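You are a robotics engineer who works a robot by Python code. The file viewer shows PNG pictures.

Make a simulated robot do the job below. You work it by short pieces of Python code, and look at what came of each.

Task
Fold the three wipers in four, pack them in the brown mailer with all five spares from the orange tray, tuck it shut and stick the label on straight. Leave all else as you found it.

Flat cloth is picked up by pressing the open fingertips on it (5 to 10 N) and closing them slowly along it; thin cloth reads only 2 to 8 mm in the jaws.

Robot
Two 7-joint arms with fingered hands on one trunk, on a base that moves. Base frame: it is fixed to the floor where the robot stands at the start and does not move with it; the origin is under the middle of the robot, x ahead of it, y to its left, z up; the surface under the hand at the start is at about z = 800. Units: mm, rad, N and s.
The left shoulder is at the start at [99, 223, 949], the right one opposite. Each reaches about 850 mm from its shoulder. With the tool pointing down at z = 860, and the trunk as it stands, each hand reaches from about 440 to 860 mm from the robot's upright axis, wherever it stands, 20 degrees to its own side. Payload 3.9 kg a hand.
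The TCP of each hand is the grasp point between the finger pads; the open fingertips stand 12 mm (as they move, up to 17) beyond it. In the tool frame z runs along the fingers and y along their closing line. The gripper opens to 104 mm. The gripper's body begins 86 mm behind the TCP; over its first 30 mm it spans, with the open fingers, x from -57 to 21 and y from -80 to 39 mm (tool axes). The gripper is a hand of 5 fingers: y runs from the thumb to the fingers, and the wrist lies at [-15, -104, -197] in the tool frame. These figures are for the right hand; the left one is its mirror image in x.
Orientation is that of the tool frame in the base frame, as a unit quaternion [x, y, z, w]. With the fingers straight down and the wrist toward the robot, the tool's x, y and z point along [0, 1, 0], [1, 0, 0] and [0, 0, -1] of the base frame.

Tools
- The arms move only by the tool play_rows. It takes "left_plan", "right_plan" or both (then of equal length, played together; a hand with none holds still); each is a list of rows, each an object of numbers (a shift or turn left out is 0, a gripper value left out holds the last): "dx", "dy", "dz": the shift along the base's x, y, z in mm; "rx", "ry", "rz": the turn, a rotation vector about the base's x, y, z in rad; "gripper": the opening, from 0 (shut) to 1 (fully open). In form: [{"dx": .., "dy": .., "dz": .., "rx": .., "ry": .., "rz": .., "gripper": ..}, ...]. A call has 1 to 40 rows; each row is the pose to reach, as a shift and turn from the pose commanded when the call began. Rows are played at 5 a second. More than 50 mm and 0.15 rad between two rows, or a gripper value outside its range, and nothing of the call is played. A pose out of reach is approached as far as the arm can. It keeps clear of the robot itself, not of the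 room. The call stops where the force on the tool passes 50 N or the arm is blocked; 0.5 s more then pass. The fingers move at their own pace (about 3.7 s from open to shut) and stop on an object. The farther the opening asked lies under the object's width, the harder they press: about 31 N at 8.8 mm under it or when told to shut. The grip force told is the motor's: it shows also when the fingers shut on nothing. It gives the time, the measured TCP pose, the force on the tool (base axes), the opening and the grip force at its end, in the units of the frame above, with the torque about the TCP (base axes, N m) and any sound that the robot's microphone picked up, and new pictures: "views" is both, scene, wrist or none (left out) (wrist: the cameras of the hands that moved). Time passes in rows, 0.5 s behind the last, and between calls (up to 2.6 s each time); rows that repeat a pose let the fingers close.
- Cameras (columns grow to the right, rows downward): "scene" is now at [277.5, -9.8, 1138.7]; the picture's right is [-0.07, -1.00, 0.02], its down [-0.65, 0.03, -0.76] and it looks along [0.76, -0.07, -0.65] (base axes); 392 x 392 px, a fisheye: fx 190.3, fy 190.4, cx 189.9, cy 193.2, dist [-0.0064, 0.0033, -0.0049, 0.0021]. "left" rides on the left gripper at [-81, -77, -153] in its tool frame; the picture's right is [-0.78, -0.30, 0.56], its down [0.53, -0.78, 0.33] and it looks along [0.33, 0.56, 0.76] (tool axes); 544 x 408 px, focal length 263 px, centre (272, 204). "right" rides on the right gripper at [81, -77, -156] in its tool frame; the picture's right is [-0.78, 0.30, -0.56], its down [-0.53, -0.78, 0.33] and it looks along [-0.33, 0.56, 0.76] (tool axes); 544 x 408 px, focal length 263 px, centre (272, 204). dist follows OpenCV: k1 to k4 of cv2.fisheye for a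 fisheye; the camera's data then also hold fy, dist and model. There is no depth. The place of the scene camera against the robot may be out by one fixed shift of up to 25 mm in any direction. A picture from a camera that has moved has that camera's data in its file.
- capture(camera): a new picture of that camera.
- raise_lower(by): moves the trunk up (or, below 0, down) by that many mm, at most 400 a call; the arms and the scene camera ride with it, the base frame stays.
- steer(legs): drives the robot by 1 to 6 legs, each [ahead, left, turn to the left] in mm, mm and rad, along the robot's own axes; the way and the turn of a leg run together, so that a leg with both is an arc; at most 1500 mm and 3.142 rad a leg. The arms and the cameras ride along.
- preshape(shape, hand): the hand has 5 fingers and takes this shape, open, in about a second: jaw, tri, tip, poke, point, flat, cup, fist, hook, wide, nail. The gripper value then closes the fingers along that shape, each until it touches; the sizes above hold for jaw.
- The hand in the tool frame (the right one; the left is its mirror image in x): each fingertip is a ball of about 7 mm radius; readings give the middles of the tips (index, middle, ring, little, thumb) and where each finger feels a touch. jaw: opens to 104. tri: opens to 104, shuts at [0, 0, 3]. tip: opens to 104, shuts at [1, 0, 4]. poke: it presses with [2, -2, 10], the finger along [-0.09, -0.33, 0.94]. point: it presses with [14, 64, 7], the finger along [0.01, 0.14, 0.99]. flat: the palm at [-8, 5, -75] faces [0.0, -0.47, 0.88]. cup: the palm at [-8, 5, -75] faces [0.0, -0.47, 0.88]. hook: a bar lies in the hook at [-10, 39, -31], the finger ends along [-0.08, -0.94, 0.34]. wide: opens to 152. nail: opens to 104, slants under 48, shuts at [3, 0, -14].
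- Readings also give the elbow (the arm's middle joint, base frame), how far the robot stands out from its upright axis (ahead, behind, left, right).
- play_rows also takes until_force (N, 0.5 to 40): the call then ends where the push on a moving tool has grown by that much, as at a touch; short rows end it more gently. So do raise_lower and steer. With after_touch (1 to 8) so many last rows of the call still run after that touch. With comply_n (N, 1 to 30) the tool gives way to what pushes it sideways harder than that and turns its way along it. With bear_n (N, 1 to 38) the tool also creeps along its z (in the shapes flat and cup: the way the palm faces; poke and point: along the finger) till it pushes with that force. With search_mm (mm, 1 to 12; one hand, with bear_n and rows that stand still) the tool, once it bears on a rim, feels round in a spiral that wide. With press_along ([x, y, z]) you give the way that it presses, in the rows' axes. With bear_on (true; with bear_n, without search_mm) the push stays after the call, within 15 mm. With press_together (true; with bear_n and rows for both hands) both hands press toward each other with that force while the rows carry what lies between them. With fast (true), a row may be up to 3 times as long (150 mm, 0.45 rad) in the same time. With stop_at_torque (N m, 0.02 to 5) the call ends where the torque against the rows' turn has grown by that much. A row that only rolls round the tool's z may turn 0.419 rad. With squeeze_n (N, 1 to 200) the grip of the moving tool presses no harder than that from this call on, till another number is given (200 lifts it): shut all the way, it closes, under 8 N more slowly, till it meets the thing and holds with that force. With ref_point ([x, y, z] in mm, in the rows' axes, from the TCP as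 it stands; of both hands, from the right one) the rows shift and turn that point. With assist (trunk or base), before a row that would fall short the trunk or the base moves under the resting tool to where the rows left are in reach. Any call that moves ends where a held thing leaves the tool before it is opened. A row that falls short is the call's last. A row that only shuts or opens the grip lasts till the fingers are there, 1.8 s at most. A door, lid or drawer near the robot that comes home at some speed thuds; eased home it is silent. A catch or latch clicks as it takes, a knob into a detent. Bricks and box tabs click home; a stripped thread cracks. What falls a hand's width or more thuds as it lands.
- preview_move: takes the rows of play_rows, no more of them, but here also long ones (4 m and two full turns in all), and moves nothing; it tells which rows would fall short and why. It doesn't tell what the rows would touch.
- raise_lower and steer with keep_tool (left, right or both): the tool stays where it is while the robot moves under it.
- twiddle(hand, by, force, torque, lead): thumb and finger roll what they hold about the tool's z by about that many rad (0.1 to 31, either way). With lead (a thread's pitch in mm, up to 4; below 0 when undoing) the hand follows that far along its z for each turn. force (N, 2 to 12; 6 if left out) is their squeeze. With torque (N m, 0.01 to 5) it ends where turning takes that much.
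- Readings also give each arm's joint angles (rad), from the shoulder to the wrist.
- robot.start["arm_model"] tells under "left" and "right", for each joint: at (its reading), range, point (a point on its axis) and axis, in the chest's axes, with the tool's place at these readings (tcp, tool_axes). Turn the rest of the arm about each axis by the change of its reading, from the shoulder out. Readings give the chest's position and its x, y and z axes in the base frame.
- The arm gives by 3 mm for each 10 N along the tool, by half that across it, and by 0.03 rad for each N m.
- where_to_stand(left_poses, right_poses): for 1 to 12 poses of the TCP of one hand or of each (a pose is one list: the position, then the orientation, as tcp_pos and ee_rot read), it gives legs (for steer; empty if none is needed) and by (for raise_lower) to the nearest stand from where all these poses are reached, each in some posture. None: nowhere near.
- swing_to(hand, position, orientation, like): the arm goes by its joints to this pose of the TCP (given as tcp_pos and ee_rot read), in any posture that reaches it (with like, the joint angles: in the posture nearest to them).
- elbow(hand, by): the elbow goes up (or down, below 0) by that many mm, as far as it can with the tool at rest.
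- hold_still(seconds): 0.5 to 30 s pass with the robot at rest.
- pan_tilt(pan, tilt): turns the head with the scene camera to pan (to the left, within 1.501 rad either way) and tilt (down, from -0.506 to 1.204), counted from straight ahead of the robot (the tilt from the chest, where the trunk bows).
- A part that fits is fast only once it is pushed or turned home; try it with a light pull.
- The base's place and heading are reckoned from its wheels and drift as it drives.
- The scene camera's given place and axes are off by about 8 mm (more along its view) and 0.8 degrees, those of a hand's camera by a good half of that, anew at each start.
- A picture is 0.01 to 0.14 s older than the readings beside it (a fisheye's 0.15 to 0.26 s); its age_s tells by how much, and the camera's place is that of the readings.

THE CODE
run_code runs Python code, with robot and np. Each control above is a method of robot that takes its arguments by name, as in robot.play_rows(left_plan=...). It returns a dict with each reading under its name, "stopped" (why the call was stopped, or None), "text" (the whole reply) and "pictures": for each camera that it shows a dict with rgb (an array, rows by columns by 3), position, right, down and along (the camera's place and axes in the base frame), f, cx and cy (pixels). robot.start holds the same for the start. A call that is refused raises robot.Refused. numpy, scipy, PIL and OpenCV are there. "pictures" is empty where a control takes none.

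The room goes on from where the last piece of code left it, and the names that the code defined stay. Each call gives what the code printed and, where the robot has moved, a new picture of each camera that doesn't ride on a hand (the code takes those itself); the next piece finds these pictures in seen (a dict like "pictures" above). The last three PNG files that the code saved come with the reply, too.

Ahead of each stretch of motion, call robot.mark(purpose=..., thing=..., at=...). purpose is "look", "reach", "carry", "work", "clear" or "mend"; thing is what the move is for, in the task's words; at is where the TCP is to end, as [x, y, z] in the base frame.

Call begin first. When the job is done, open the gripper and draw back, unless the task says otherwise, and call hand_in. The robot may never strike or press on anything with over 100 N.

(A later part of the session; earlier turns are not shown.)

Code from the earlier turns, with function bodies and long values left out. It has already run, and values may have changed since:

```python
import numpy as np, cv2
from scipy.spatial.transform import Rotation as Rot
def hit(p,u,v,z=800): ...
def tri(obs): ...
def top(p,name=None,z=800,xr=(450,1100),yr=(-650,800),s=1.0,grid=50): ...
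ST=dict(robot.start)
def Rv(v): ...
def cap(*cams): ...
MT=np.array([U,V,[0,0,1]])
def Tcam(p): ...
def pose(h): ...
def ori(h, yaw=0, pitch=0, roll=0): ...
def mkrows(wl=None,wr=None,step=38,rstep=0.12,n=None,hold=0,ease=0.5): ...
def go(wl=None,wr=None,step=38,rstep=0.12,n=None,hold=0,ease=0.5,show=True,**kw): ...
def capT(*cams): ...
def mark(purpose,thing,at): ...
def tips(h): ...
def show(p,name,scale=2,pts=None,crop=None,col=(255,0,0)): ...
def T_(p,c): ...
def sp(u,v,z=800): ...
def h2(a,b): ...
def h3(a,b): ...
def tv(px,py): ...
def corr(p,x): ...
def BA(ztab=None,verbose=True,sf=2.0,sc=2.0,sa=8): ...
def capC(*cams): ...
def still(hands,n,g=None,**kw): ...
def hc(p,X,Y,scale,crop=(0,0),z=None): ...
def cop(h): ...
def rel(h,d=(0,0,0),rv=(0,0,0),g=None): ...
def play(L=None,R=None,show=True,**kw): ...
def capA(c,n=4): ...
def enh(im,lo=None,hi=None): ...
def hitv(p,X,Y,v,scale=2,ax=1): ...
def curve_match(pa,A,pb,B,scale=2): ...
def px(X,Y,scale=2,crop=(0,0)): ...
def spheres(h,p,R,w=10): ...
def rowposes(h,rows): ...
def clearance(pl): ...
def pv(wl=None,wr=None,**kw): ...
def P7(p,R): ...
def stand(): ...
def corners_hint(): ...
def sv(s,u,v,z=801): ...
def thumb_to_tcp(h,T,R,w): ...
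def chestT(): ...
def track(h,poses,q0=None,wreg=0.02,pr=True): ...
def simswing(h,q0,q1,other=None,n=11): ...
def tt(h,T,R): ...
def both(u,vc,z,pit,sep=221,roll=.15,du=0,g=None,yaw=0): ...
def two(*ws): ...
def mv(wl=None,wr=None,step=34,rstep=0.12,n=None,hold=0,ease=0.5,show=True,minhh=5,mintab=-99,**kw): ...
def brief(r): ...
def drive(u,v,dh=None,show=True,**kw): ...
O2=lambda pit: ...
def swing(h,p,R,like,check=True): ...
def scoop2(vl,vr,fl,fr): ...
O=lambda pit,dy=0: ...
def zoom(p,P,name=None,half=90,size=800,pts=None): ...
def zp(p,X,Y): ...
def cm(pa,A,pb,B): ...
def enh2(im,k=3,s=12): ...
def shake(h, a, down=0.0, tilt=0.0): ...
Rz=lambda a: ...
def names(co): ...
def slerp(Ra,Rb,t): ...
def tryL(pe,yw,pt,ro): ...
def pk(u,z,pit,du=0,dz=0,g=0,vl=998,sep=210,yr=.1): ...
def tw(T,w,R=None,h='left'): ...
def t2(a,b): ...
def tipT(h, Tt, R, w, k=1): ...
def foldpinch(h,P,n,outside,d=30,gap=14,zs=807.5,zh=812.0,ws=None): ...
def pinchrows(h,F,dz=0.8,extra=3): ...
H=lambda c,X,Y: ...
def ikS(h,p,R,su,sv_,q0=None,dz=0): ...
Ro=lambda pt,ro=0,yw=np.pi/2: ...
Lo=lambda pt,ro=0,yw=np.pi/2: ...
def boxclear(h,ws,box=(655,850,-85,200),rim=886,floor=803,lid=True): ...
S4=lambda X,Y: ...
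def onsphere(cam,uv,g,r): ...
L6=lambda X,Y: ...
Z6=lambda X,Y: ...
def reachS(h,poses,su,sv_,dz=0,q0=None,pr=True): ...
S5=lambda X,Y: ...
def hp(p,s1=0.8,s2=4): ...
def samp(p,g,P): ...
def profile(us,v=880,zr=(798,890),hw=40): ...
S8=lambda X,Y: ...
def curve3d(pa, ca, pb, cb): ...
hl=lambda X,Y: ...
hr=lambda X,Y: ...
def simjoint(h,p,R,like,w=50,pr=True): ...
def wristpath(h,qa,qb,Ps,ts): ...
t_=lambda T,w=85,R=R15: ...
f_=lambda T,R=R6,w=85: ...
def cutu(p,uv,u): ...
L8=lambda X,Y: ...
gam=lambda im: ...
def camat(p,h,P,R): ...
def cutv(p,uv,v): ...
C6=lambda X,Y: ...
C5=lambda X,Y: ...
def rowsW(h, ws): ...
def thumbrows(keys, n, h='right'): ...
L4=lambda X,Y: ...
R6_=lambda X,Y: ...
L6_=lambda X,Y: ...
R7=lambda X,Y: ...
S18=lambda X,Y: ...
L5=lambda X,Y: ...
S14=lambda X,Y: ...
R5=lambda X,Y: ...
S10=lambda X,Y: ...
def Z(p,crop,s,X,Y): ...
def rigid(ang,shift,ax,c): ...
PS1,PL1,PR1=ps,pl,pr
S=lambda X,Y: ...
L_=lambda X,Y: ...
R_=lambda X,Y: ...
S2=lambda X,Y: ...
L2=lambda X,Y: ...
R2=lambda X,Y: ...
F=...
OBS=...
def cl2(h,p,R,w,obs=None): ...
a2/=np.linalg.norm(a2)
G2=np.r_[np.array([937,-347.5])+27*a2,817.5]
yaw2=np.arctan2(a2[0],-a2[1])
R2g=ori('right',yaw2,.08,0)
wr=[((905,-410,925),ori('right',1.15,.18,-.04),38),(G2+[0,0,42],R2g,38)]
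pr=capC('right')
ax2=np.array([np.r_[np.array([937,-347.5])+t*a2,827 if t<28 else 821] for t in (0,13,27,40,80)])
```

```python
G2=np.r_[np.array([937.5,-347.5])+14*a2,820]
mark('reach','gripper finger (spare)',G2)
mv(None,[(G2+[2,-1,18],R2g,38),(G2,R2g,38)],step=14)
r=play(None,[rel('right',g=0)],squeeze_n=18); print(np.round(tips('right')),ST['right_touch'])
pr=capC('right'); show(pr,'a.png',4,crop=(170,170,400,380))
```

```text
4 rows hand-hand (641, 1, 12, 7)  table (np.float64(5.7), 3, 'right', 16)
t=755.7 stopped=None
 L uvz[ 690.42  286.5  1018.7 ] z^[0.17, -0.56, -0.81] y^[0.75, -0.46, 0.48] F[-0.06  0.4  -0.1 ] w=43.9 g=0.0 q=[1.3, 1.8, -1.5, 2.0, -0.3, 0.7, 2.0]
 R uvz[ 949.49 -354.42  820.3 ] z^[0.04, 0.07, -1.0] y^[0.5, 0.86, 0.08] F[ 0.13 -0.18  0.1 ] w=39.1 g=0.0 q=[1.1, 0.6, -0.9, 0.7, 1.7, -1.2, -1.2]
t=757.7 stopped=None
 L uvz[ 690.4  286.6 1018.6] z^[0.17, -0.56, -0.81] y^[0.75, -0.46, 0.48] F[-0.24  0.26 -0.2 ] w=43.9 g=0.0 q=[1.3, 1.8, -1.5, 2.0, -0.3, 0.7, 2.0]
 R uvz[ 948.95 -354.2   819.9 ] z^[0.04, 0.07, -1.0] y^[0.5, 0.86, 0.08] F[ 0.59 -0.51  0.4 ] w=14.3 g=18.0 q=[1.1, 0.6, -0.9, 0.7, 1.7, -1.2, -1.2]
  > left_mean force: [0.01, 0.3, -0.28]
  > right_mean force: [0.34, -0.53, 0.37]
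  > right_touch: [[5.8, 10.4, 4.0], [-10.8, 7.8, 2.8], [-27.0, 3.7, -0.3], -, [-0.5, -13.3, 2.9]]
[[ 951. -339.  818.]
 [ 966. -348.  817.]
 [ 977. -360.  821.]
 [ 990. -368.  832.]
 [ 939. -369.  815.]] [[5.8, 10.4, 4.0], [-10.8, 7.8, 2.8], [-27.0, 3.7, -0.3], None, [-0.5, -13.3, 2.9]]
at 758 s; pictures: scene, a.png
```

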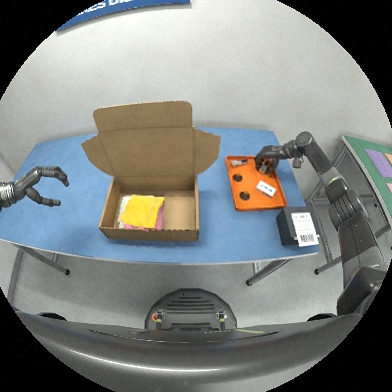

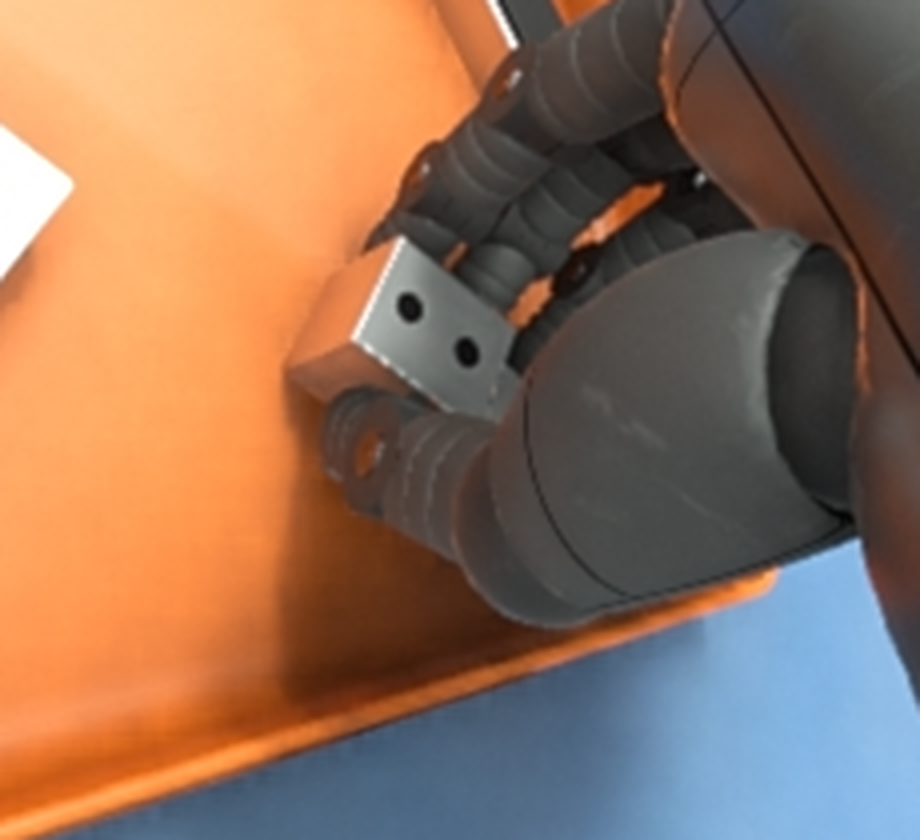

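```python
def checkpath(h,ws,obs=None,w0=None,**kw):
    pl_=mkrows(ws if h=='left' else None,ws if h=='right' else None,**kw)[h+'_plan']; p0,R0=pose(h); worst=(1e9,)
    w=ST[h+'_grip_width'] if w0 is None else w0
    for i,r_ in enumerate(pl_):
        p=p0+MT@np.array([r_['dx'],r_['dy'],r_['dz']]); R=Rot.from_rotvec(MT@np.array([r_['rx'],r_['ry'],r_['rz']])).as_matrix()@R0
        ww=r_['gripper']*104 if r_.get('gripper',0)>0 else w
        k,(d,j)=next(iter(cl2(h,p,R,ww,obs).items()))
        if d<worst[0]: worst=(d,k,j,i,np.round(p).tolist())
    return worst
Rp=ori('right',.12,.1,0); P1=np.array([801,5,820.])
wr=[((947,-353,858),R2g,None),((880,-315,915),ori('right',.75,.1,0),None),((785,-190,938),ori('right',.35,.1,0),None),((780,-50,940),ori('right',.15,.1,0),None),((797,3,905),Rp,None),(P1+[0,0,9],Rp,None)]
print(checkpath('right',wr), cl2('right',P1,Rp,30)); reachS('right',wr,330,-59); pv(None,wr)
```

```text
(15, 'dust', 10, 15, [801.0, 5.0, 853.0]) {'back': (8, 10), 'dust': (13, 8), 'right': (23, 8)}
0 [1.09, 0.62, -0.8, 0.81, 1.61, -1.23, -1.14] e=0,0.00 
1 [0.96, 0.94, -0.87, 1.57, 1.42, -1.0, -0.31] e=0,0.00 
2 [1.16, 0.9, -1.23, 2.17, 0.75, -1.23, 0.94] e=0,0.00 
3 [1.52, 0.4, -1.65, 2.02, 0.71, -1.46, 1.56] e=0,0.00 
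4 [1.44, 0.22, -1.66, 1.81, 0.63, -1.46, 1.57] e=0,0.00 
5 [1.12, 0.21, -1.53, 1.7, 0.36, -1.43, 1.43] e=0,0.00 
17 rows: every row is in reach || hand-hand (156, 14, 12, 0)  table (np.float64(15.4), 16, 'right', 16)
at 758 s; pictures: scene
```

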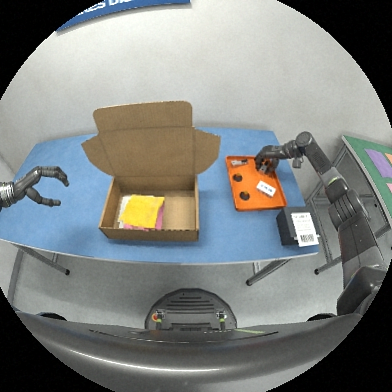

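```python
mark('carry','gripper finger (spare)',P1)
mv(None,wr,step=36)
r=play(None,[rel('right',(0,0,-d)) for d in (4,7,9,11,13)],until_force=2.0)
pl,pr=capC('left','right'); show(pr,'a.png',2); show(pl,'b.png',4,crop=(300,100,500,300))
```

```text
18 rows hand-hand (156, 15, 12, 0)  table (np.float64(15.4), 17, 'right', 16)
t=761.8 stopped=None
 L uvz[ 689.95  286.93 1018.6 ] z^[0.17, -0.56, -0.81] y^[0.75, -0.46, 0.48] F[-0.03  0.81 -0.5 ] w=43.9 g=0.1 q=[1.3, 1.8, -1.5, 2.0, -0.3, 0.7, 2.0]
 R uvz[801.52   4.87 828.7 ] z^[0.11, 0.01, -0.99] y^[0.99, 0.12, 0.11] F[ 0.29 -0.56 -0.7 ] w=13.4 g=18.4 q=[0.9, 0.2, -1.3, 1.7, 0.2, -1.5, 1.2]
  > right_touch: [[6.1, 9.9, 4.7], [-10.7, 7.7, 3.0], [-26.8, 5.8, -0.5], -, [-0.8, -12.6, 3.0]]
t=763.5 stopped=stopped in row 5 (right hand): the force on the tool changed by as much as was asked; the commanded pose now lies on the row's line, as far along as the tool got
 L uvz[ 689.83  287.02 1018.6 ] z^[0.17, -0.56, -0.81] y^[0.75, -0.46, 0.48] F[-0.28  0.46 -0.5 ] w=43.9 g=0.0 q=[1.3, 1.8, -1.5, 2.0, -0.3, 0.7, 2.0]
 R uvz[801.42   5.47 819.6 ] z^[0.11, 0.01, -0.99] y^[0.99, 0.12, 0.11] F[ 0.09 -0.59 -0.1 ] w=13.8 g=18.6 q=[0.9, 0.2, -1.3, 1.7, 0.2, -1.5, 1.2]
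  > right_touch: [[6.5, 9.3, 3.2], [-10.4, 7.6, 3.1], [-26.7, 5.1, 0.3], -, [-0.7, -13.6, 3.4]]
at 763 s; pictures: scene, a.png, b.png
```

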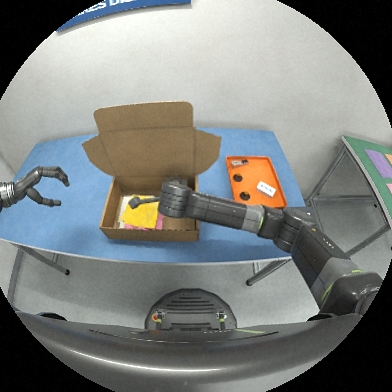

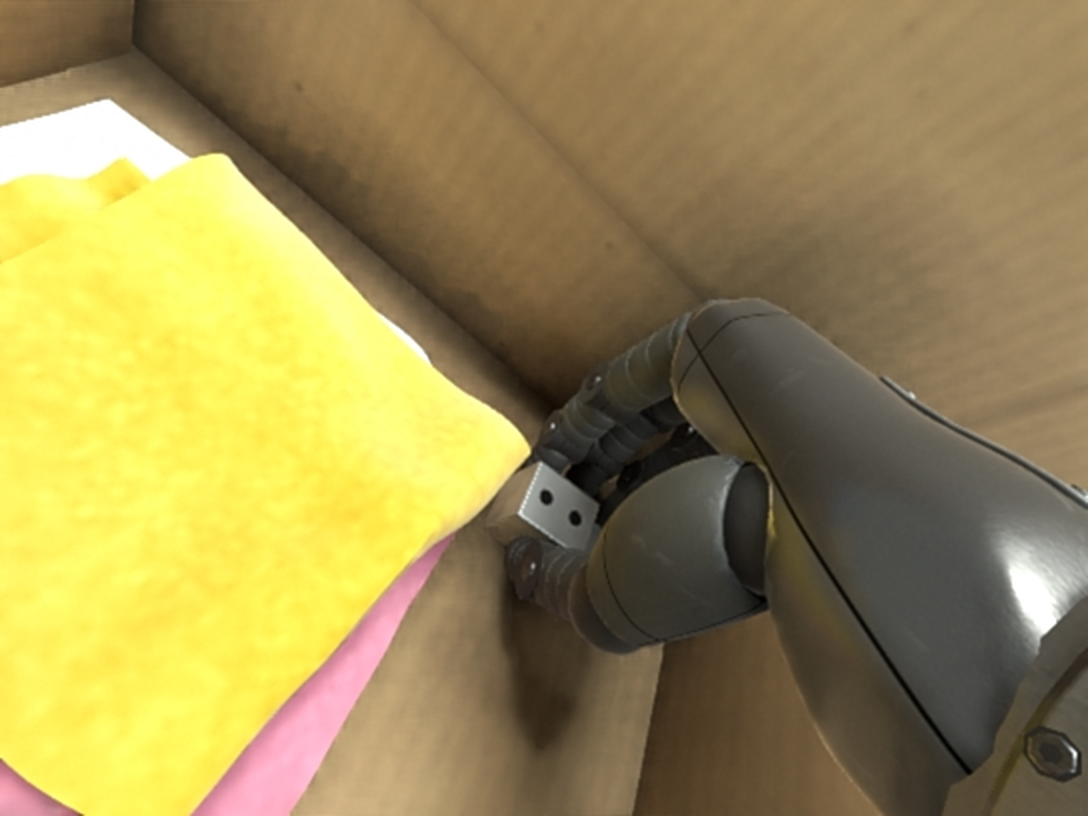

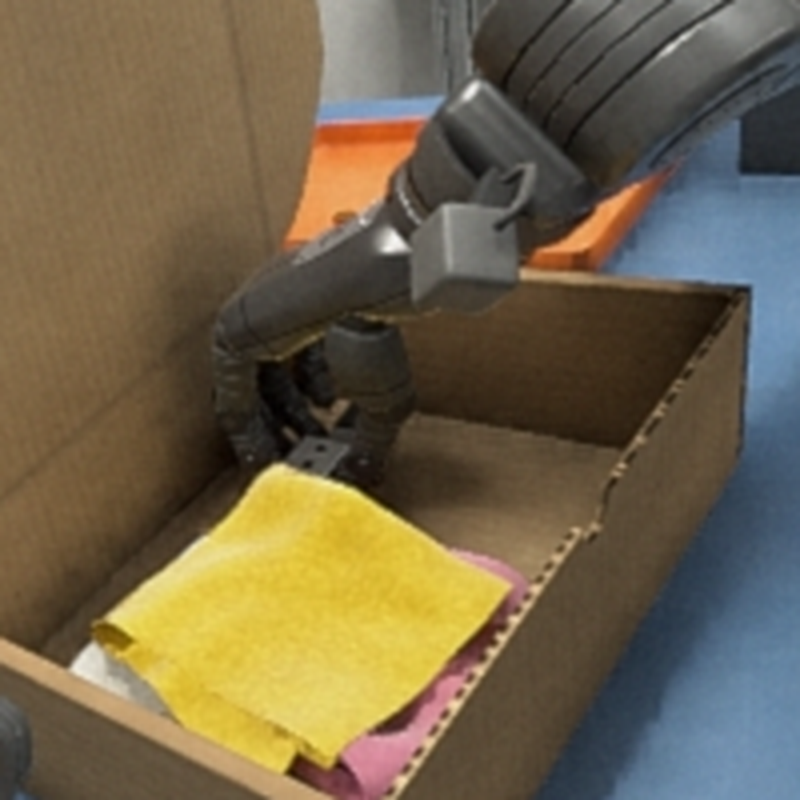

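```python
p0,R0=pose('right')
a1=np.array([.33,-.944]); G1=np.r_[np.array([974.5,-225.5])+14*a1,821]; R1g=ori('right',.3,.1,.08)
mark('clear','gripper finger (spare)',p0+[0,0,100])
r=play(None,[rel('right',g=29),rel('right',(0,0,6),g=29)])
wr=[(p0+[-3,0,45],R0,29),((788,-8,925),R0,29),((778,-120,945),ori('right',.25,.12,.05),32),((815,-262,935),ori('right',.4,.12,.12),32),((905,-285,905),ori('right',.38,.12,.12),32),(G1+[-3,-2,42],R1g,32)]
print(checkpath('right',wr),cl2('right',G1,R1g,32)); reachS('right',wr+[(G1,R1g)],330,-59)
if checkpath('right',wr)[0]>=8:
    mark('reach','gripper finger (spare)',G1); mv(None,wr,step=38)
    pl,pr=capC('left','right')
    ax1=np.array([np.r_[np.array([974.5,-225.5])+t*a1,827 if t<28 else 821] for t in (0,13,27,40,80)])
    show(pr,'a.png',4,crop=(170,150,400,360),pts=ax1); top(pr,'b.png',823,(930,1050),(-330,-190),6,10); show(pl,'c.png',4,crop=(300,100,500,300))
```

```text
t=765.1 stopped=None
 L uvz[ 689.85  286.92 1018.6 ] z^[0.17, -0.56, -0.81] y^[0.75, -0.46, 0.48] F[-0.39  0.55 -0.5 ] w=43.9 g=0.0 q=[1.3, 1.8, -1.5, 2.0, -0.3, 0.7, 2.0]
 R uvz[801.29   5.04 825.6 ] z^[0.11, 0.01, -0.99] y^[0.99, 0.12, 0.11] F[ 0.08 -0.49  0.1 ] w=27.7 g=0.0 q=[0.9, 0.2, -1.3, 1.7, 0.2, -1.5, 1.2]
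(9, 'dust', 10, 0, [800.0, 5.0, 845.0]) {'dust': (31, 0), 'back': (93, 0), 'printer': (122, 3)}
0 [1.21, 0.22, -1.54, 1.76, 0.43, -1.48, 1.45] e=0,0.00 
1 [1.5, 0.26, -1.68, 1.89, 0.67, -1.48, 1.6] e=0,0.00 
2 [1.38, 0.71, -1.49, 2.17, 0.67, -1.31, 1.31] e=0,0.00 
3 [1.09, 1.11, -1.14, 2.0, 1.07, -0.89, 0.58] e=0,0.00 
4 [1.04, 0.9, -1.04, 1.59, 1.16, -0.87, 0.27] e=0,0.00 
5 [1.07, 0.6, -1.04, 1.25, 0.97, -0.87, 0.3] e=0,0.00 
6 [0.99, 0.54, -1.0, 1.16, 0.93, -0.81, 0.24] e=0,0.00 
17 rows hand-hand (155, 1, 12, 0)  table (np.float64(30.2), 0, 'right', 16)
t=769.2 stopped=None
 L uvz[ 690.19  286.67 1018.7 ] z^[0.17, -0.56, -0.81] y^[0.75, -0.46, 0.48] F[-0.21  0.07 -0.4 ] w=43.9 g=0.1 q=[1.3, 1.8, -1.5, 2.0, -0.3, 0.7, 2.0]
 R uvz[ 976.12 -240.61  862.9 ] z^[0.07, 0.1, -0.99] y^[0.95, 0.29, 0.09] F[ 0.51 -0.63  0.4 ] w=30.6 g=0.1 q=[1.0, 0.6, -1.0, 1.3, 0.9, -0.9, 0.3]
at 769 s; pictures: scene, a.png, b.png, c.png
```

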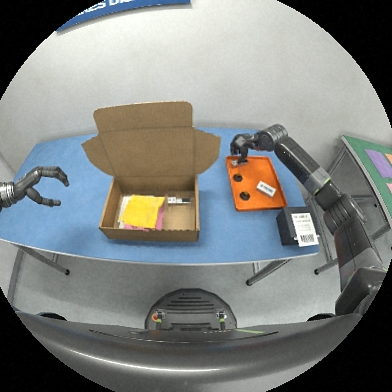

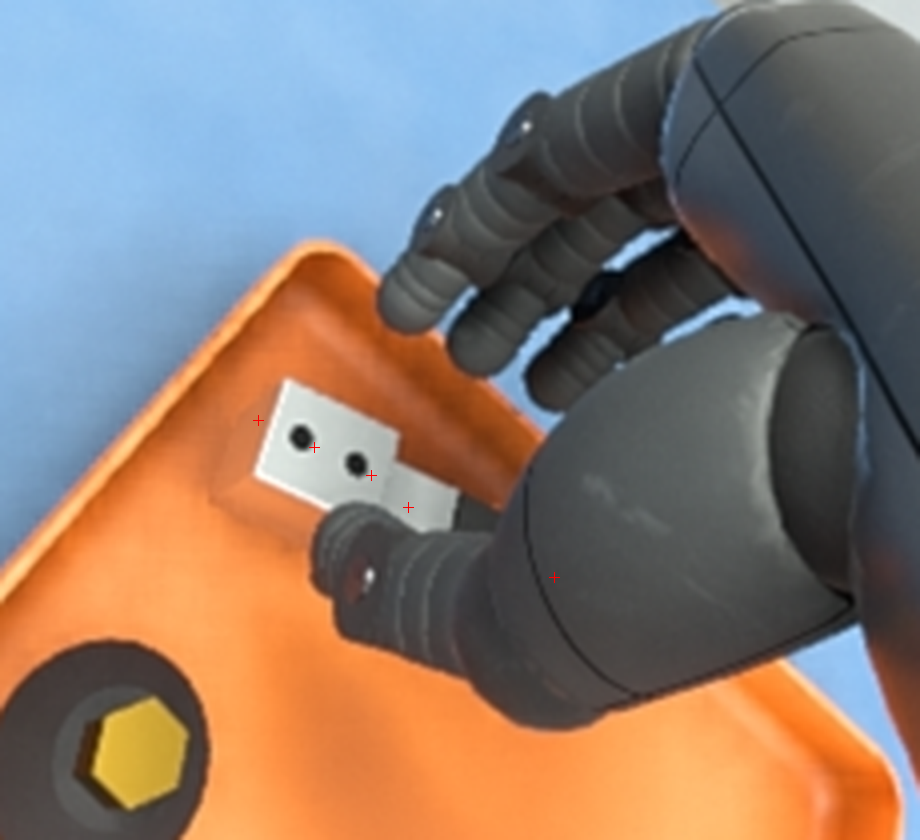

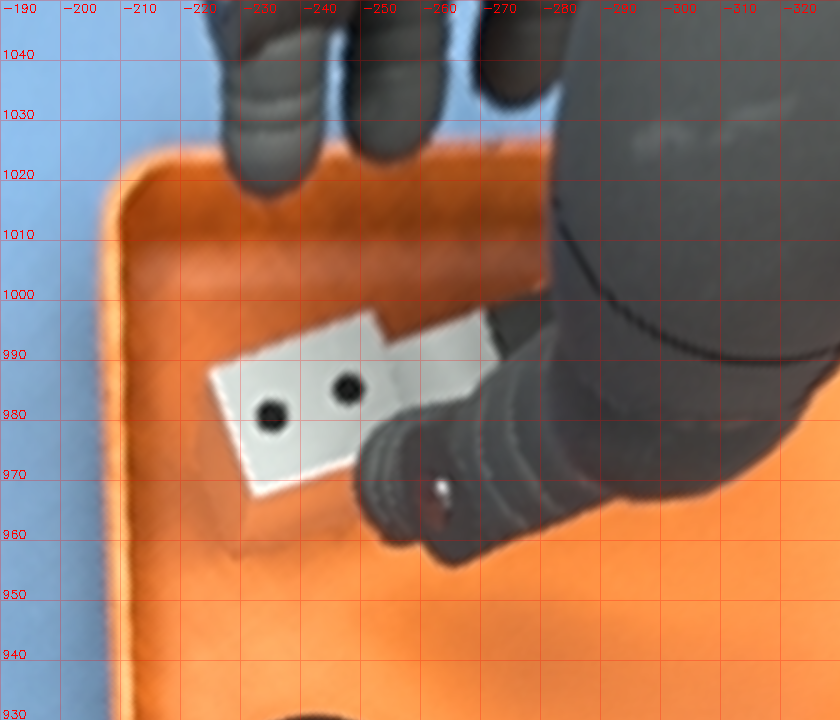

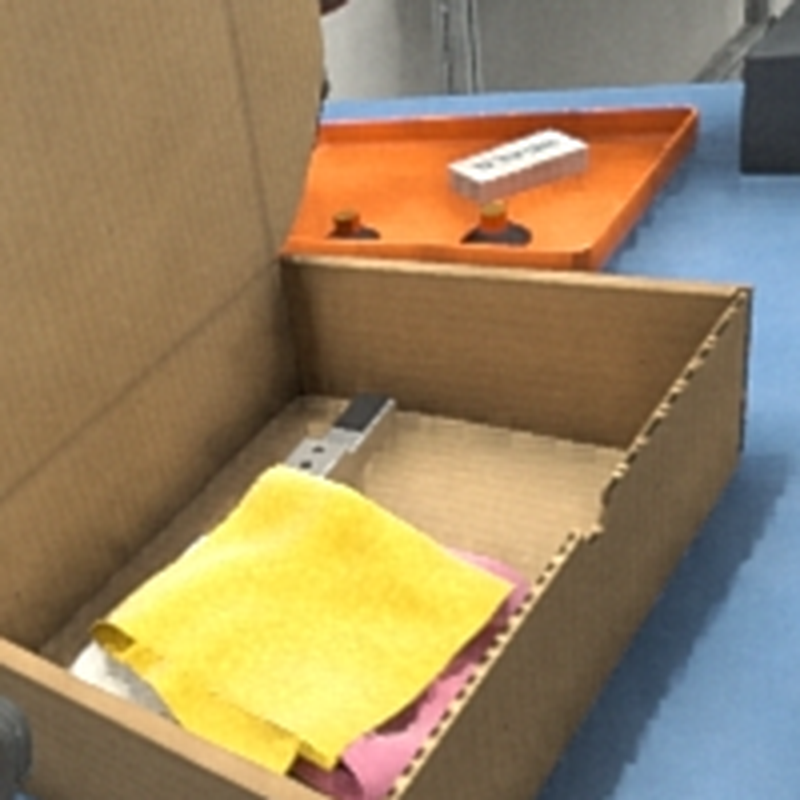

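```python
G1=np.array([981.,-241.5,821])
mark('reach','gripper finger (spare)',G1)
mv(None,[(G1+[0,0,17],R1g,33),(G1,R1g,33)],step=14)
r=play(None,[rel('right',g=0)],squeeze_n=18); print(np.round(tips('right')))
pr=capC('right'); show(pr,'a.png',4,crop=(170,170,400,380))
Rp=ori('right',.05,.1,.06); P2=np.array([760,5,820.5])
wr=[((978,-243,862),R1g,None),((905,-280,908),ori('right',.36,.1,.12),None),((812,-255,935),ori('right',.35,.1,.12),None),((768,-130,945),ori('right',.2,.1,.08),None),((760,-8,925),Rp,None),(P2+[0,0,45],Rp,None),(P2+[0,0,8],Rp,None)]
print(checkpath('right',wr), cl2('right',P2,Rp,30))
```

```text
4 rows hand-hand (458, 0, 12, 0)  table (np.float64(6.5), 3, 'right', 16)
t=770.4 stopped=None
 L uvz[ 689.54  286.97 1018.7 ] z^[0.17, -0.56, -0.81] y^[0.75, -0.46, 0.48] F[-0.11  0.08 -0.2 ] w=43.9 g=0.1 q=[1.3, 1.8, -1.5, 2.0, -0.3, 0.7, 2.0]
 R uvz[ 980.98 -241.25  823.8 ] z^[0.07, 0.1, -0.99] y^[0.95, 0.29, 0.1] F[-0.63 -1.11  4.1 ] w=32.3 g=0.1 q=[1.0, 0.5, -1.0, 1.2, 0.9, -0.8, 0.2]
  > right_touch: [-, [-12.0, 39.0, 1.0], [-29.8, 33.8, -1.2], -, -]
t=771.9 stopped=None
 L uvz[ 690.36  286.9  1018.5 ] z^[0.17, -0.56, -0.81] y^[0.75, -0.46, 0.48] F[ 0.17  0.23 -0.1 ] w=43.9 g=0.1 q=[1.3, 1.8, -1.5, 2.0, -0.3, 0.7, 2.0]
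 R uvz[ 981.09 -241.34  821.  ] z^[0.07, 0.1, -0.99] y^[0.95, 0.29, 0.09] F[ 0.35 -0.96  0.3 ] w=14.8 g=17.9 q=[1.0, 0.5, -1.0, 1.2, 0.9, -0.8, 0.2]
  > left_mean force: [0.07, 0.14, -0.17]
  > right_mean force: [0.04, -0.64, 1.96]
  > right_touch: [[5.9, 10.9, 4.6], [-10.8, 10.9, 3.2], [-26.9, 7.8, 0.2], -, [-0.5, -11.0, 3.6]]
[[ 994. -231.  818.]
 [1000. -247.  817.]
 [1003. -262.  820.]
 [1003. -280.  831.]
 [ 966. -245.  816.]]
(19, 'right', 8, 17, [760.0, 5.0, 828.0]) {'right': (17, 8), 'front': (24, 5), 'back': (50, 10)}
at 772 s; pictures: scene, a.png
```

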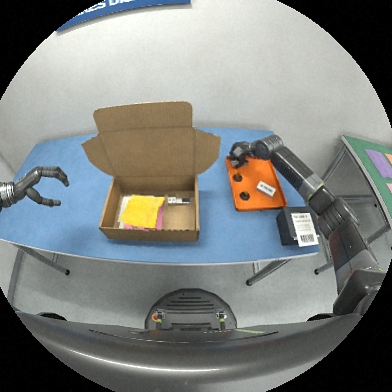

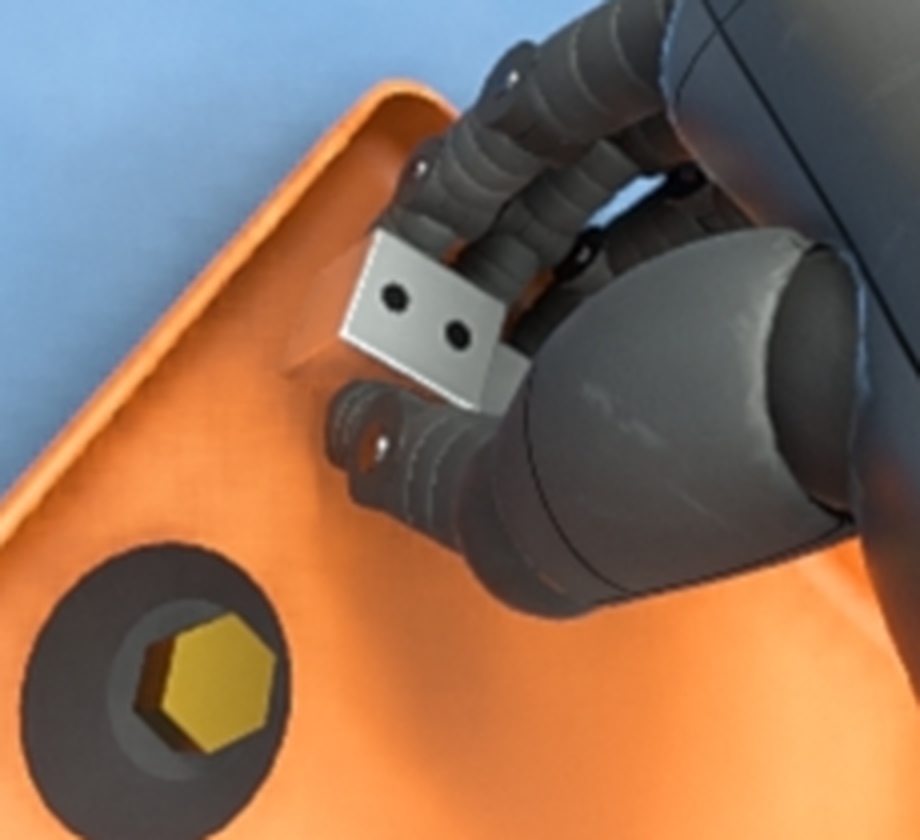

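```python
Rp=ori('right',.02,.08,.06); P2=np.array([751,5,820.5])
wr=[((978,-243,862),R1g,None),((905,-280,908),ori('right',.36,.1,.12),None),((812,-255,935),ori('right',.35,.1,.12),None),((765,-130,945),ori('right',.2,.1,.08),None),((752,-8,925),Rp,None),(P2+[0,0,45],Rp,None),(P2+[0,0,8],Rp,None)]
print(checkpath('right',wr), cl2('right',P2,Rp,30))
mark('carry','gripper finger (spare)',P2)
mv(None,wr,step=36)
r=play(None,[rel('right',(0,0,-d)) for d in (4,7,9,11,13)],until_force=2.0)
pl,pr=capC('left','right'); show(pr,'a.png',2); show(pl,'b.png',4,crop=(300,100,500,300))
```

```text
(19, 'right', 8, 17, [751.0, 5.0, 828.0]) {'right': (17, 8), 'front': (20, 5), 'back': (58, 10)}
19 rows hand-hand (163, 16, 12, 0)  table (np.float64(15.2), 18, 'right', 16)
t=776.2 stopped=None
 L uvz[ 689.75  286.9  1018.7 ] z^[0.17, -0.56, -0.81] y^[0.75, -0.46, 0.48] F[-0.15  0.28 -0.3 ] w=43.9 g=0.0 q=[1.3, 1.8, -1.5, 2.0, -0.3, 0.7, 2.0]
 R uvz[750.55   5.06 828.2 ] z^[0.08, 0.06, -0.99] y^[1.0, 0.03, 0.09] F[ 0.39 -0.55 -0.5 ] w=13.9 g=18.1 q=[0.9, 0.2, -1.3, 1.9, 0.1, -1.6, 1.4]
  > right_touch: [[6.5, 10.8, 4.1], [-10.2, 10.4, 2.5], [-26.5, 7.7, -1.0], -, [0.1, -10.9, 3.9]]
t=777.8 stopped=stopped in row 5 (right hand): the force on the tool changed by as much as was asked; the commanded pose now lies on the row's line, as far along as the tool got
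 L uvz[ 689.75  286.9  1018.6 ] z^[0.17, -0.56, -0.81] y^[0.75, -0.46, 0.48] F[ 0.05  0.31 -0.2 ] w=43.9 g=0.0 q=[1.3, 1.8, -1.5, 2.0, -0.3, 0.7, 2.0]
 R uvz[750.37   4.93 820.2 ] z^[0.08, 0.06, -0.99] y^[1.0, 0.03, 0.09] F[ 0.39 -0.55  0.3 ] w=14.5 g=18.3 q=[0.8, 0.2, -1.4, 1.8, 0.1, -1.6, 1.4]
  > right_touch: [[6.1, 10.4, 3.8], [-11.0, 10.9, 2.7], [-28.0, 8.9, 0.2], -, [-0.4, -11.0, 3.0]]
at 778 s; pictures: scene, a.png, b.png
```

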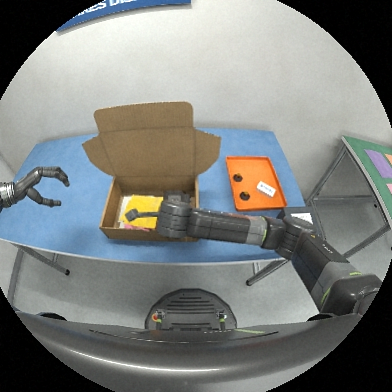

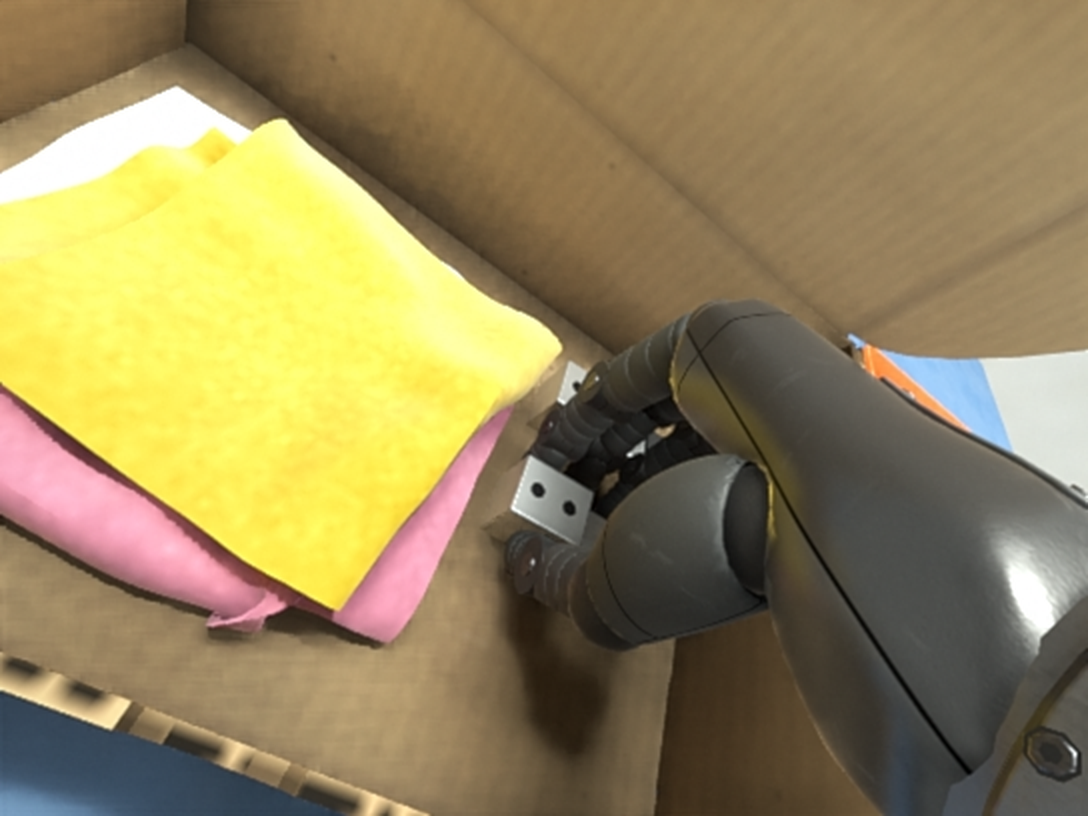

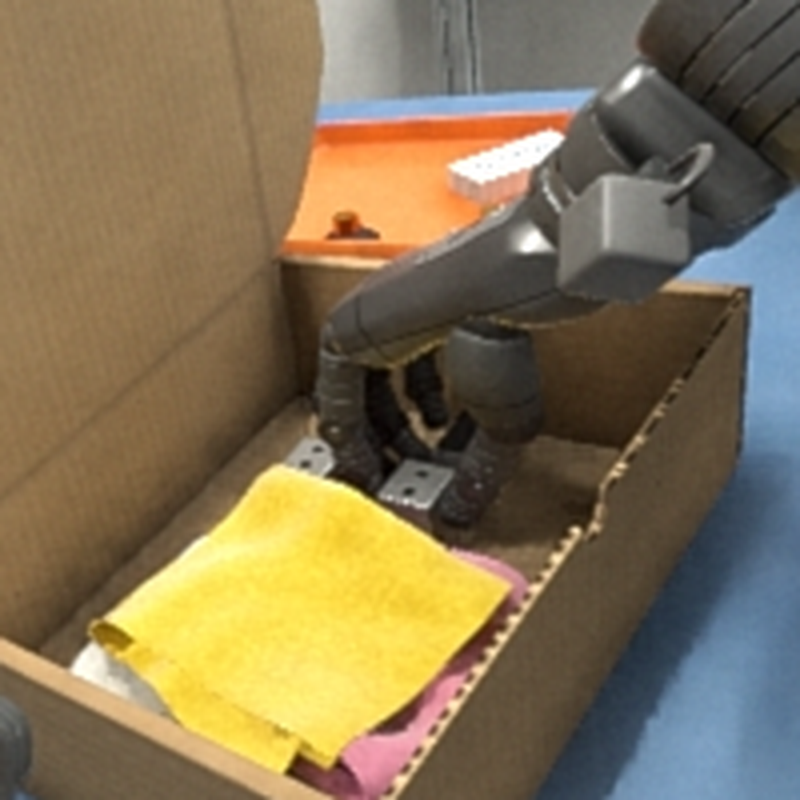

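```python
_sph=spheres
def spheres(h,p,R,w=10):
    C_,r_=_sph(h,p,R,w); m=1 if h=='right' else -1; y=w/2+7
    ex=[((6,y+8,-4),9),((-11,y+9,-3),9),((-28,y+7,-6),9)]
    return np.r_[C_,[p+R@np.array([m*c[0],c[1],c[2]]) for c,_ in ex]],np.r_[r_,[r for _,r in ex]]
OBP=OBS+[((739,762),(-9,19),(800,826),'head'),((741,760),(-62,-9),(800,820),'thin'),((680,815),(45,195),(800,838),'stack')]
res=[]
for cup in [(712,-32),(708,-36),(702,-30),(714,-24),(700,8),(690,8),(705,10)]:
    best=[]
    for yw_ in (.6,.9,1.2,1.57):
        for pt_ in (0,-.15,-.3):
            for ro_ in (-.3,-.15,0):
                R=ori('right',yw_,pt_,ro_); p=np.r_[cup,821]-R@np.array([-2,0,3.5])
                k,(d,j)=next(iter(cl2('right',p,R,22,OBP).items())); best.append((d-20*abs(pt_)-15*abs(ro_),d,k,j,yw_,pt_,ro_))
    best.sort(reverse=True); print(cup,[b[1:] for b in best[:3]])
```

```text
(712, -32) [(-6, 'right', 18, 0.6, 0, 0), (-2, 'head', 20, 0.9, -0.15, -0.15), (-6, 'front', 18, 0.6, 0, -0.15)]
(708, -36) [(-4, 'thin', 14, 0.6, -0.15, 0), (-2, 'thin', 20, 0.6, -0.15, -0.15), (-2, 'right', 18, 0.9, -0.15, -0.15)]
(702, -30) [(-2, 'thin', 21, 0.6, -0.15, 0), (-2, 'right', 18, 0.9, -0.15, 0), (2, 'head', 15, 1.57, -0.3, -0.15)]
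(714, -24) [(-3, 'thin', 14, 0.6, 0, 0), (-4, 'front', 18, 0.6, 0, -0.15), (-7, 'head', 20, 0.9, 0, 0)]
(700, 8) [(1, 'stack', 20, 1.57, 0, 0), (-1, 'head', 21, 1.2, 0, 0), (1, 'stack', 20, 1.57, 0, -0.15)]
(690, 8) [(1, 'stack', 20, 1.57, 0, 0), (0, 'stack', 20, 1.57, -0.15, 0), (0, 'head', 15, 1.2, -0.15, 0)]
(705, 10) [(-1, 'stack', 20, 1.57, 0, 0), (-1, 'stack', 20, 1.57, 0, -0.15), (-4, 'head', 14, 1.2, 0, 0)]
at 778 s; pictures: none, as the robot has not moved
```

```python
p0,R0=pose('right')
Rc1=ori('right',.9,0,0); Gc1=np.array([830,-258,821.])-Rc1@np.array([-2,0,3.5]); print(Gc1)
mark('clear','gripper finger (spare)',p0+[0,0,100])
r=play(None,[rel('right',g=28),rel('right',(0,0,6),g=28)])
wr=[(p0+[0,0,45],R0,28),((753,-8,922),ori('right',.1,.08,.06),28),((765,-115,938),ori('right',.45,.06,.04),30),((808,-225,910),ori('right',.8,.02,0),30),(Gc1+[0,0,36],Rc1,30)]
print(checkpath('right',wr),cl2('right',Gc1,Rc1,30)); reachS('right',wr+[(Gc1,Rc1)],330,-59)
if checkpath('right',wr)[0]>=8:
    mark('reach','suction cup (spare)',Gc1); mv(None,wr,step=38)
    pl,pr=capC('left','right')
    show(pr,'a.png',4,crop=(170,150,400,360),pts=np.array([[830,-258,826.]])); top(pr,'b.png',826,(780,880),(-310,-200),6,10); show(pl,'c.png',4,crop=(300,100,500,300))
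```

```text
[ 828.43 -256.76  824.5 ]
t=779.4 stopped=None
 L uvz[ 689.75  286.9  1018.7 ] z^[0.17, -0.56, -0.81] y^[0.75, -0.46, 0.48] F[ 0.05  0.31 -0.1 ] w=43.9 g=0.0 q=[1.3, 1.8, -1.5, 2.0, -0.3, 0.7, 2.0]
 R uvz[750.37   4.93 825.7 ] z^[0.08, 0.06, -0.99] y^[1.0, 0.03, 0.09] F[ 0.41 -0.64  0.1 ] w=28.7 g=0.0 q=[0.9, 0.2, -1.3, 1.9, 0.1, -1.6, 1.4]
(24, 'right', 11, 0, [750.0, 5.0, 846.0]) {'printer': (64, 5), 'dust': (79, 9), 'right': (136, 9)}
0 [1.25, 0.22, -1.63, 1.91, 0.46, -1.58, 1.71] e=0,0.00 
1 [1.5, 0.28, -1.7, 2.0, 0.69, -1.49, 1.73] e=0,0.00 
2 [1.34, 0.74, -1.45, 2.14, 0.8, -1.2, 1.06] e=0,0.00 
3 [1.12, 0.96, -1.18, 1.89, 1.25, -0.97, 0.1] e=0,0.00 
4 [0.97, 0.92, -1.07, 1.69, 1.36, -0.96, -0.26] e=0,0.00 
5 [0.87, 0.88, -1.02, 1.64, 1.31, -0.93, -0.31] e=0,0.00 
12 rows hand-hand (165, 1, 12, 0)  table (np.float64(32.0), 0, 'right', 16)
t=782.2 stopped=None
 L uvz[ 689.91  286.52 1018.8 ] z^[0.17, -0.56, -0.81] y^[0.75, -0.46, 0.48] F[ 0.45  0.37 -0.3 ] w=43.9 g=0.2 q=[1.3, 1.8, -1.5, 2.0, -0.3, 0.7, 2.0]
 R uvz[ 828.61 -256.72  861.  ] z^[0.0, -0.0, -1.0] y^[0.62, 0.78, -0.0] F[ 0.21 -0.68  0.4 ] w=29.8 g=0.1 q=[0.9, 0.9, -1.0, 1.7, 1.3, -1.0, -0.3]
at 782 s; pictures: scene, a.png, b.png, c.png
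```

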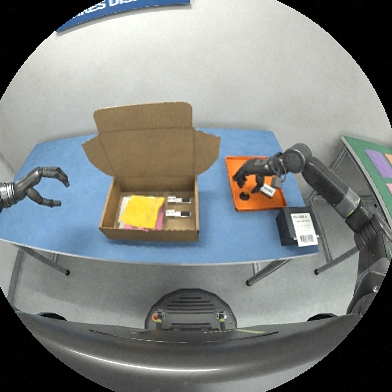

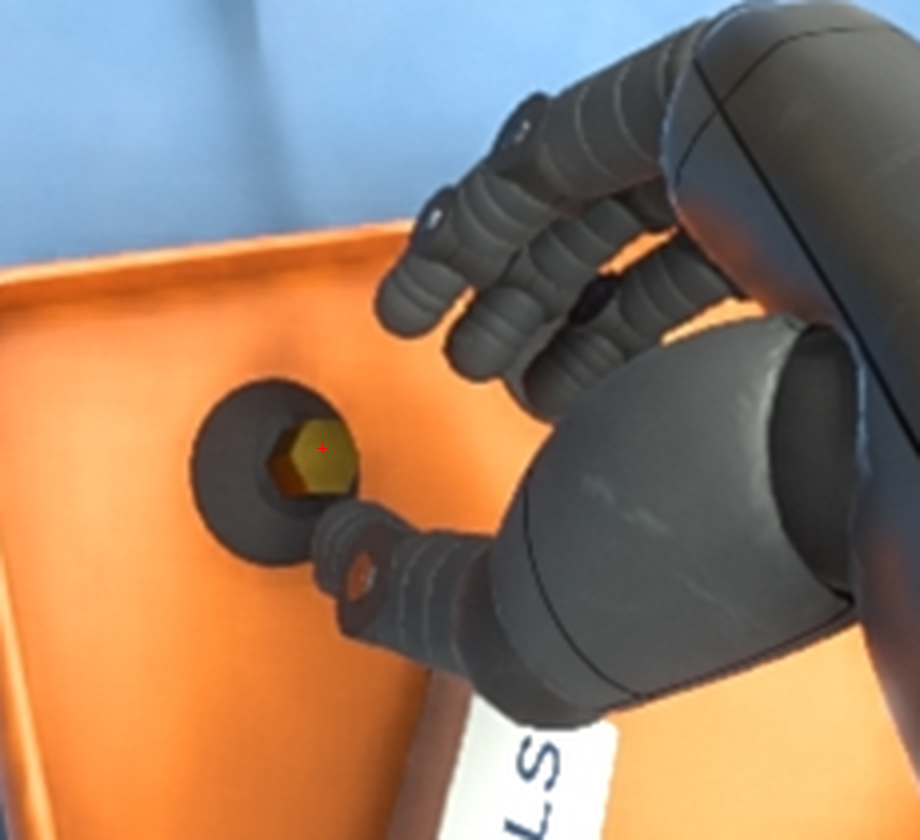

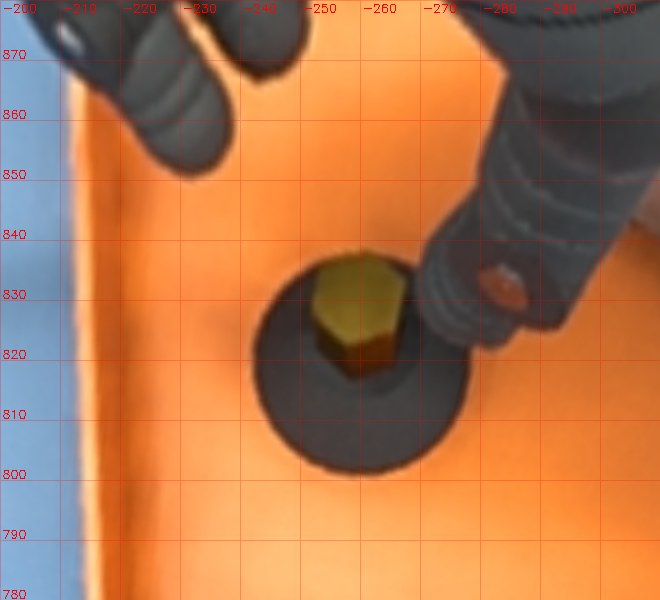

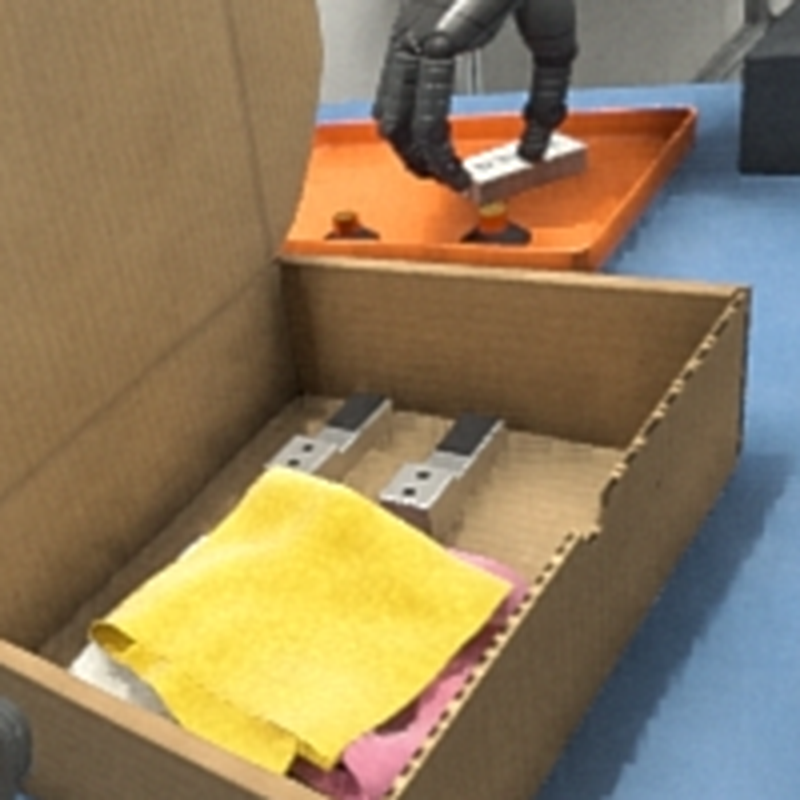

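```python
Rc1=ori('right',1.45,0,0); Gc1=np.array([830.3,-259.7,820.5])-Rc1@np.array([-1.8,0,3.5])
mark('reach','suction cup (spare)',Gc1)
mv(None,[(Gc1+[0,0,14],ori('right',1.35,0,0),28),(Gc1,Rc1,28)],step=14,rstep=.13)
r=play(None,[rel('right',g=0)],squeeze_n=12); print(np.round(tips('right')))
pr=capC('right'); show(pr,'a.png',4,crop=(170,170,400,380))
Rp=ori('right',1.5,-.05,-.05); P3=np.array([698,-4,820.])-Rp@np.array([-1.8,0,3.5])
wr=[(Gc1+[-2,0,42],Rc1,None),((775,-200,915),ori('right',1.47,0,0),None),((715,-85,938),Rp,None),(P3+[2,-3,88],Rp,None),(P3+[0,0,40],Rp,None),(P3+[0,0,8],Rp,None)]
print(checkpath('right',wr,OBP), cl2('right',P3,Rp,22,OBP)); reachS('right',wr,330,-59)
```

```text
5 rows hand-hand (505, 0, 12, 7)  table (np.float64(11.8), 4, 'right', 16)
t=783.7 stopped=None
 L uvz[ 689.99  286.64 1018.7 ] z^[0.17, -0.56, -0.81] y^[0.75, -0.46, 0.48] F[ 0.08  0.11 -0.2 ] w=43.9 g=0.0 q=[1.3, 1.8, -1.5, 2.0, -0.3, 0.7, 2.0]
 R uvz[ 828.96 -259.5   824.3 ] z^[-0.0, 0.0, -1.0] y^[0.12, 0.99, 0.0] F[ 0.08 -0.49  0.4 ] w=28.4 g=0.0 q=[0.9, 0.8, -1.0, 1.4, 1.7, -1.2, -1.1]
t=785.5 stopped=None
 L uvz[ 689.7   286.59 1018.8 ] z^[0.17, -0.56, -0.81] y^[0.75, -0.46, 0.48] F[ 0.17  0.23 -0.4 ] w=43.9 g=0.0 q=[1.3, 1.8, -1.5, 2.0, -0.3, 0.7, 2.0]
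 R uvz[ 828.71 -259.24  825.3 ] z^[-0.0, 0.0, -1.0] y^[0.12, 0.99, 0.0] F[-0.06 -0.92  3.  ] w=10.4 g=11.8 q=[0.9, 0.8, -1.0, 1.4, 1.7, -1.2, -1.1]
  > left_mean force: [0.22, 0.13, -0.39]
  > right_mean force: [-0.13, -0.76, 1.35]
  > right_touch: [[2.0, 8.4, 6.2], [-6.9, 11.5, 11.7], -, -, [-0.2, -6.3, 2.9]]
[[ 825. -247.  821.]
 [ 841. -248.  822.]
 [ 857. -257.  825.]
 [ 872. -256.  836.]
 [ 827. -272.  822.]]
(8, 'head', 14, 12, [696.0, -4.0, 831.0]) {'head': (3, 15), 'right': (11, 18), 'front': (13, 7)}
0 [1.04, 0.81, -1.05, 1.44, 1.72, -1.23, -1.0] e=0,0.00 
1 [1.13, 0.85, -1.13, 1.75, 1.69, -1.18, -0.71] e=0,0.00 
2 [1.29, 0.66, -1.32, 1.98, 1.45, -1.13, -0.24] e=0,0.00 
3 [1.27, 0.44, -1.4, 1.92, 1.28, -1.1, -0.07] e=0,0.00 
4 [1.14, 0.42, -1.39, 1.87, 1.18, -1.07, -0.12] e=0,0.00 
5 [1.04, 0.41, -1.37, 1.83, 1.11, -1.06, -0.17] e=0,0.00
at 785 s; pictures: scene, a.png
```

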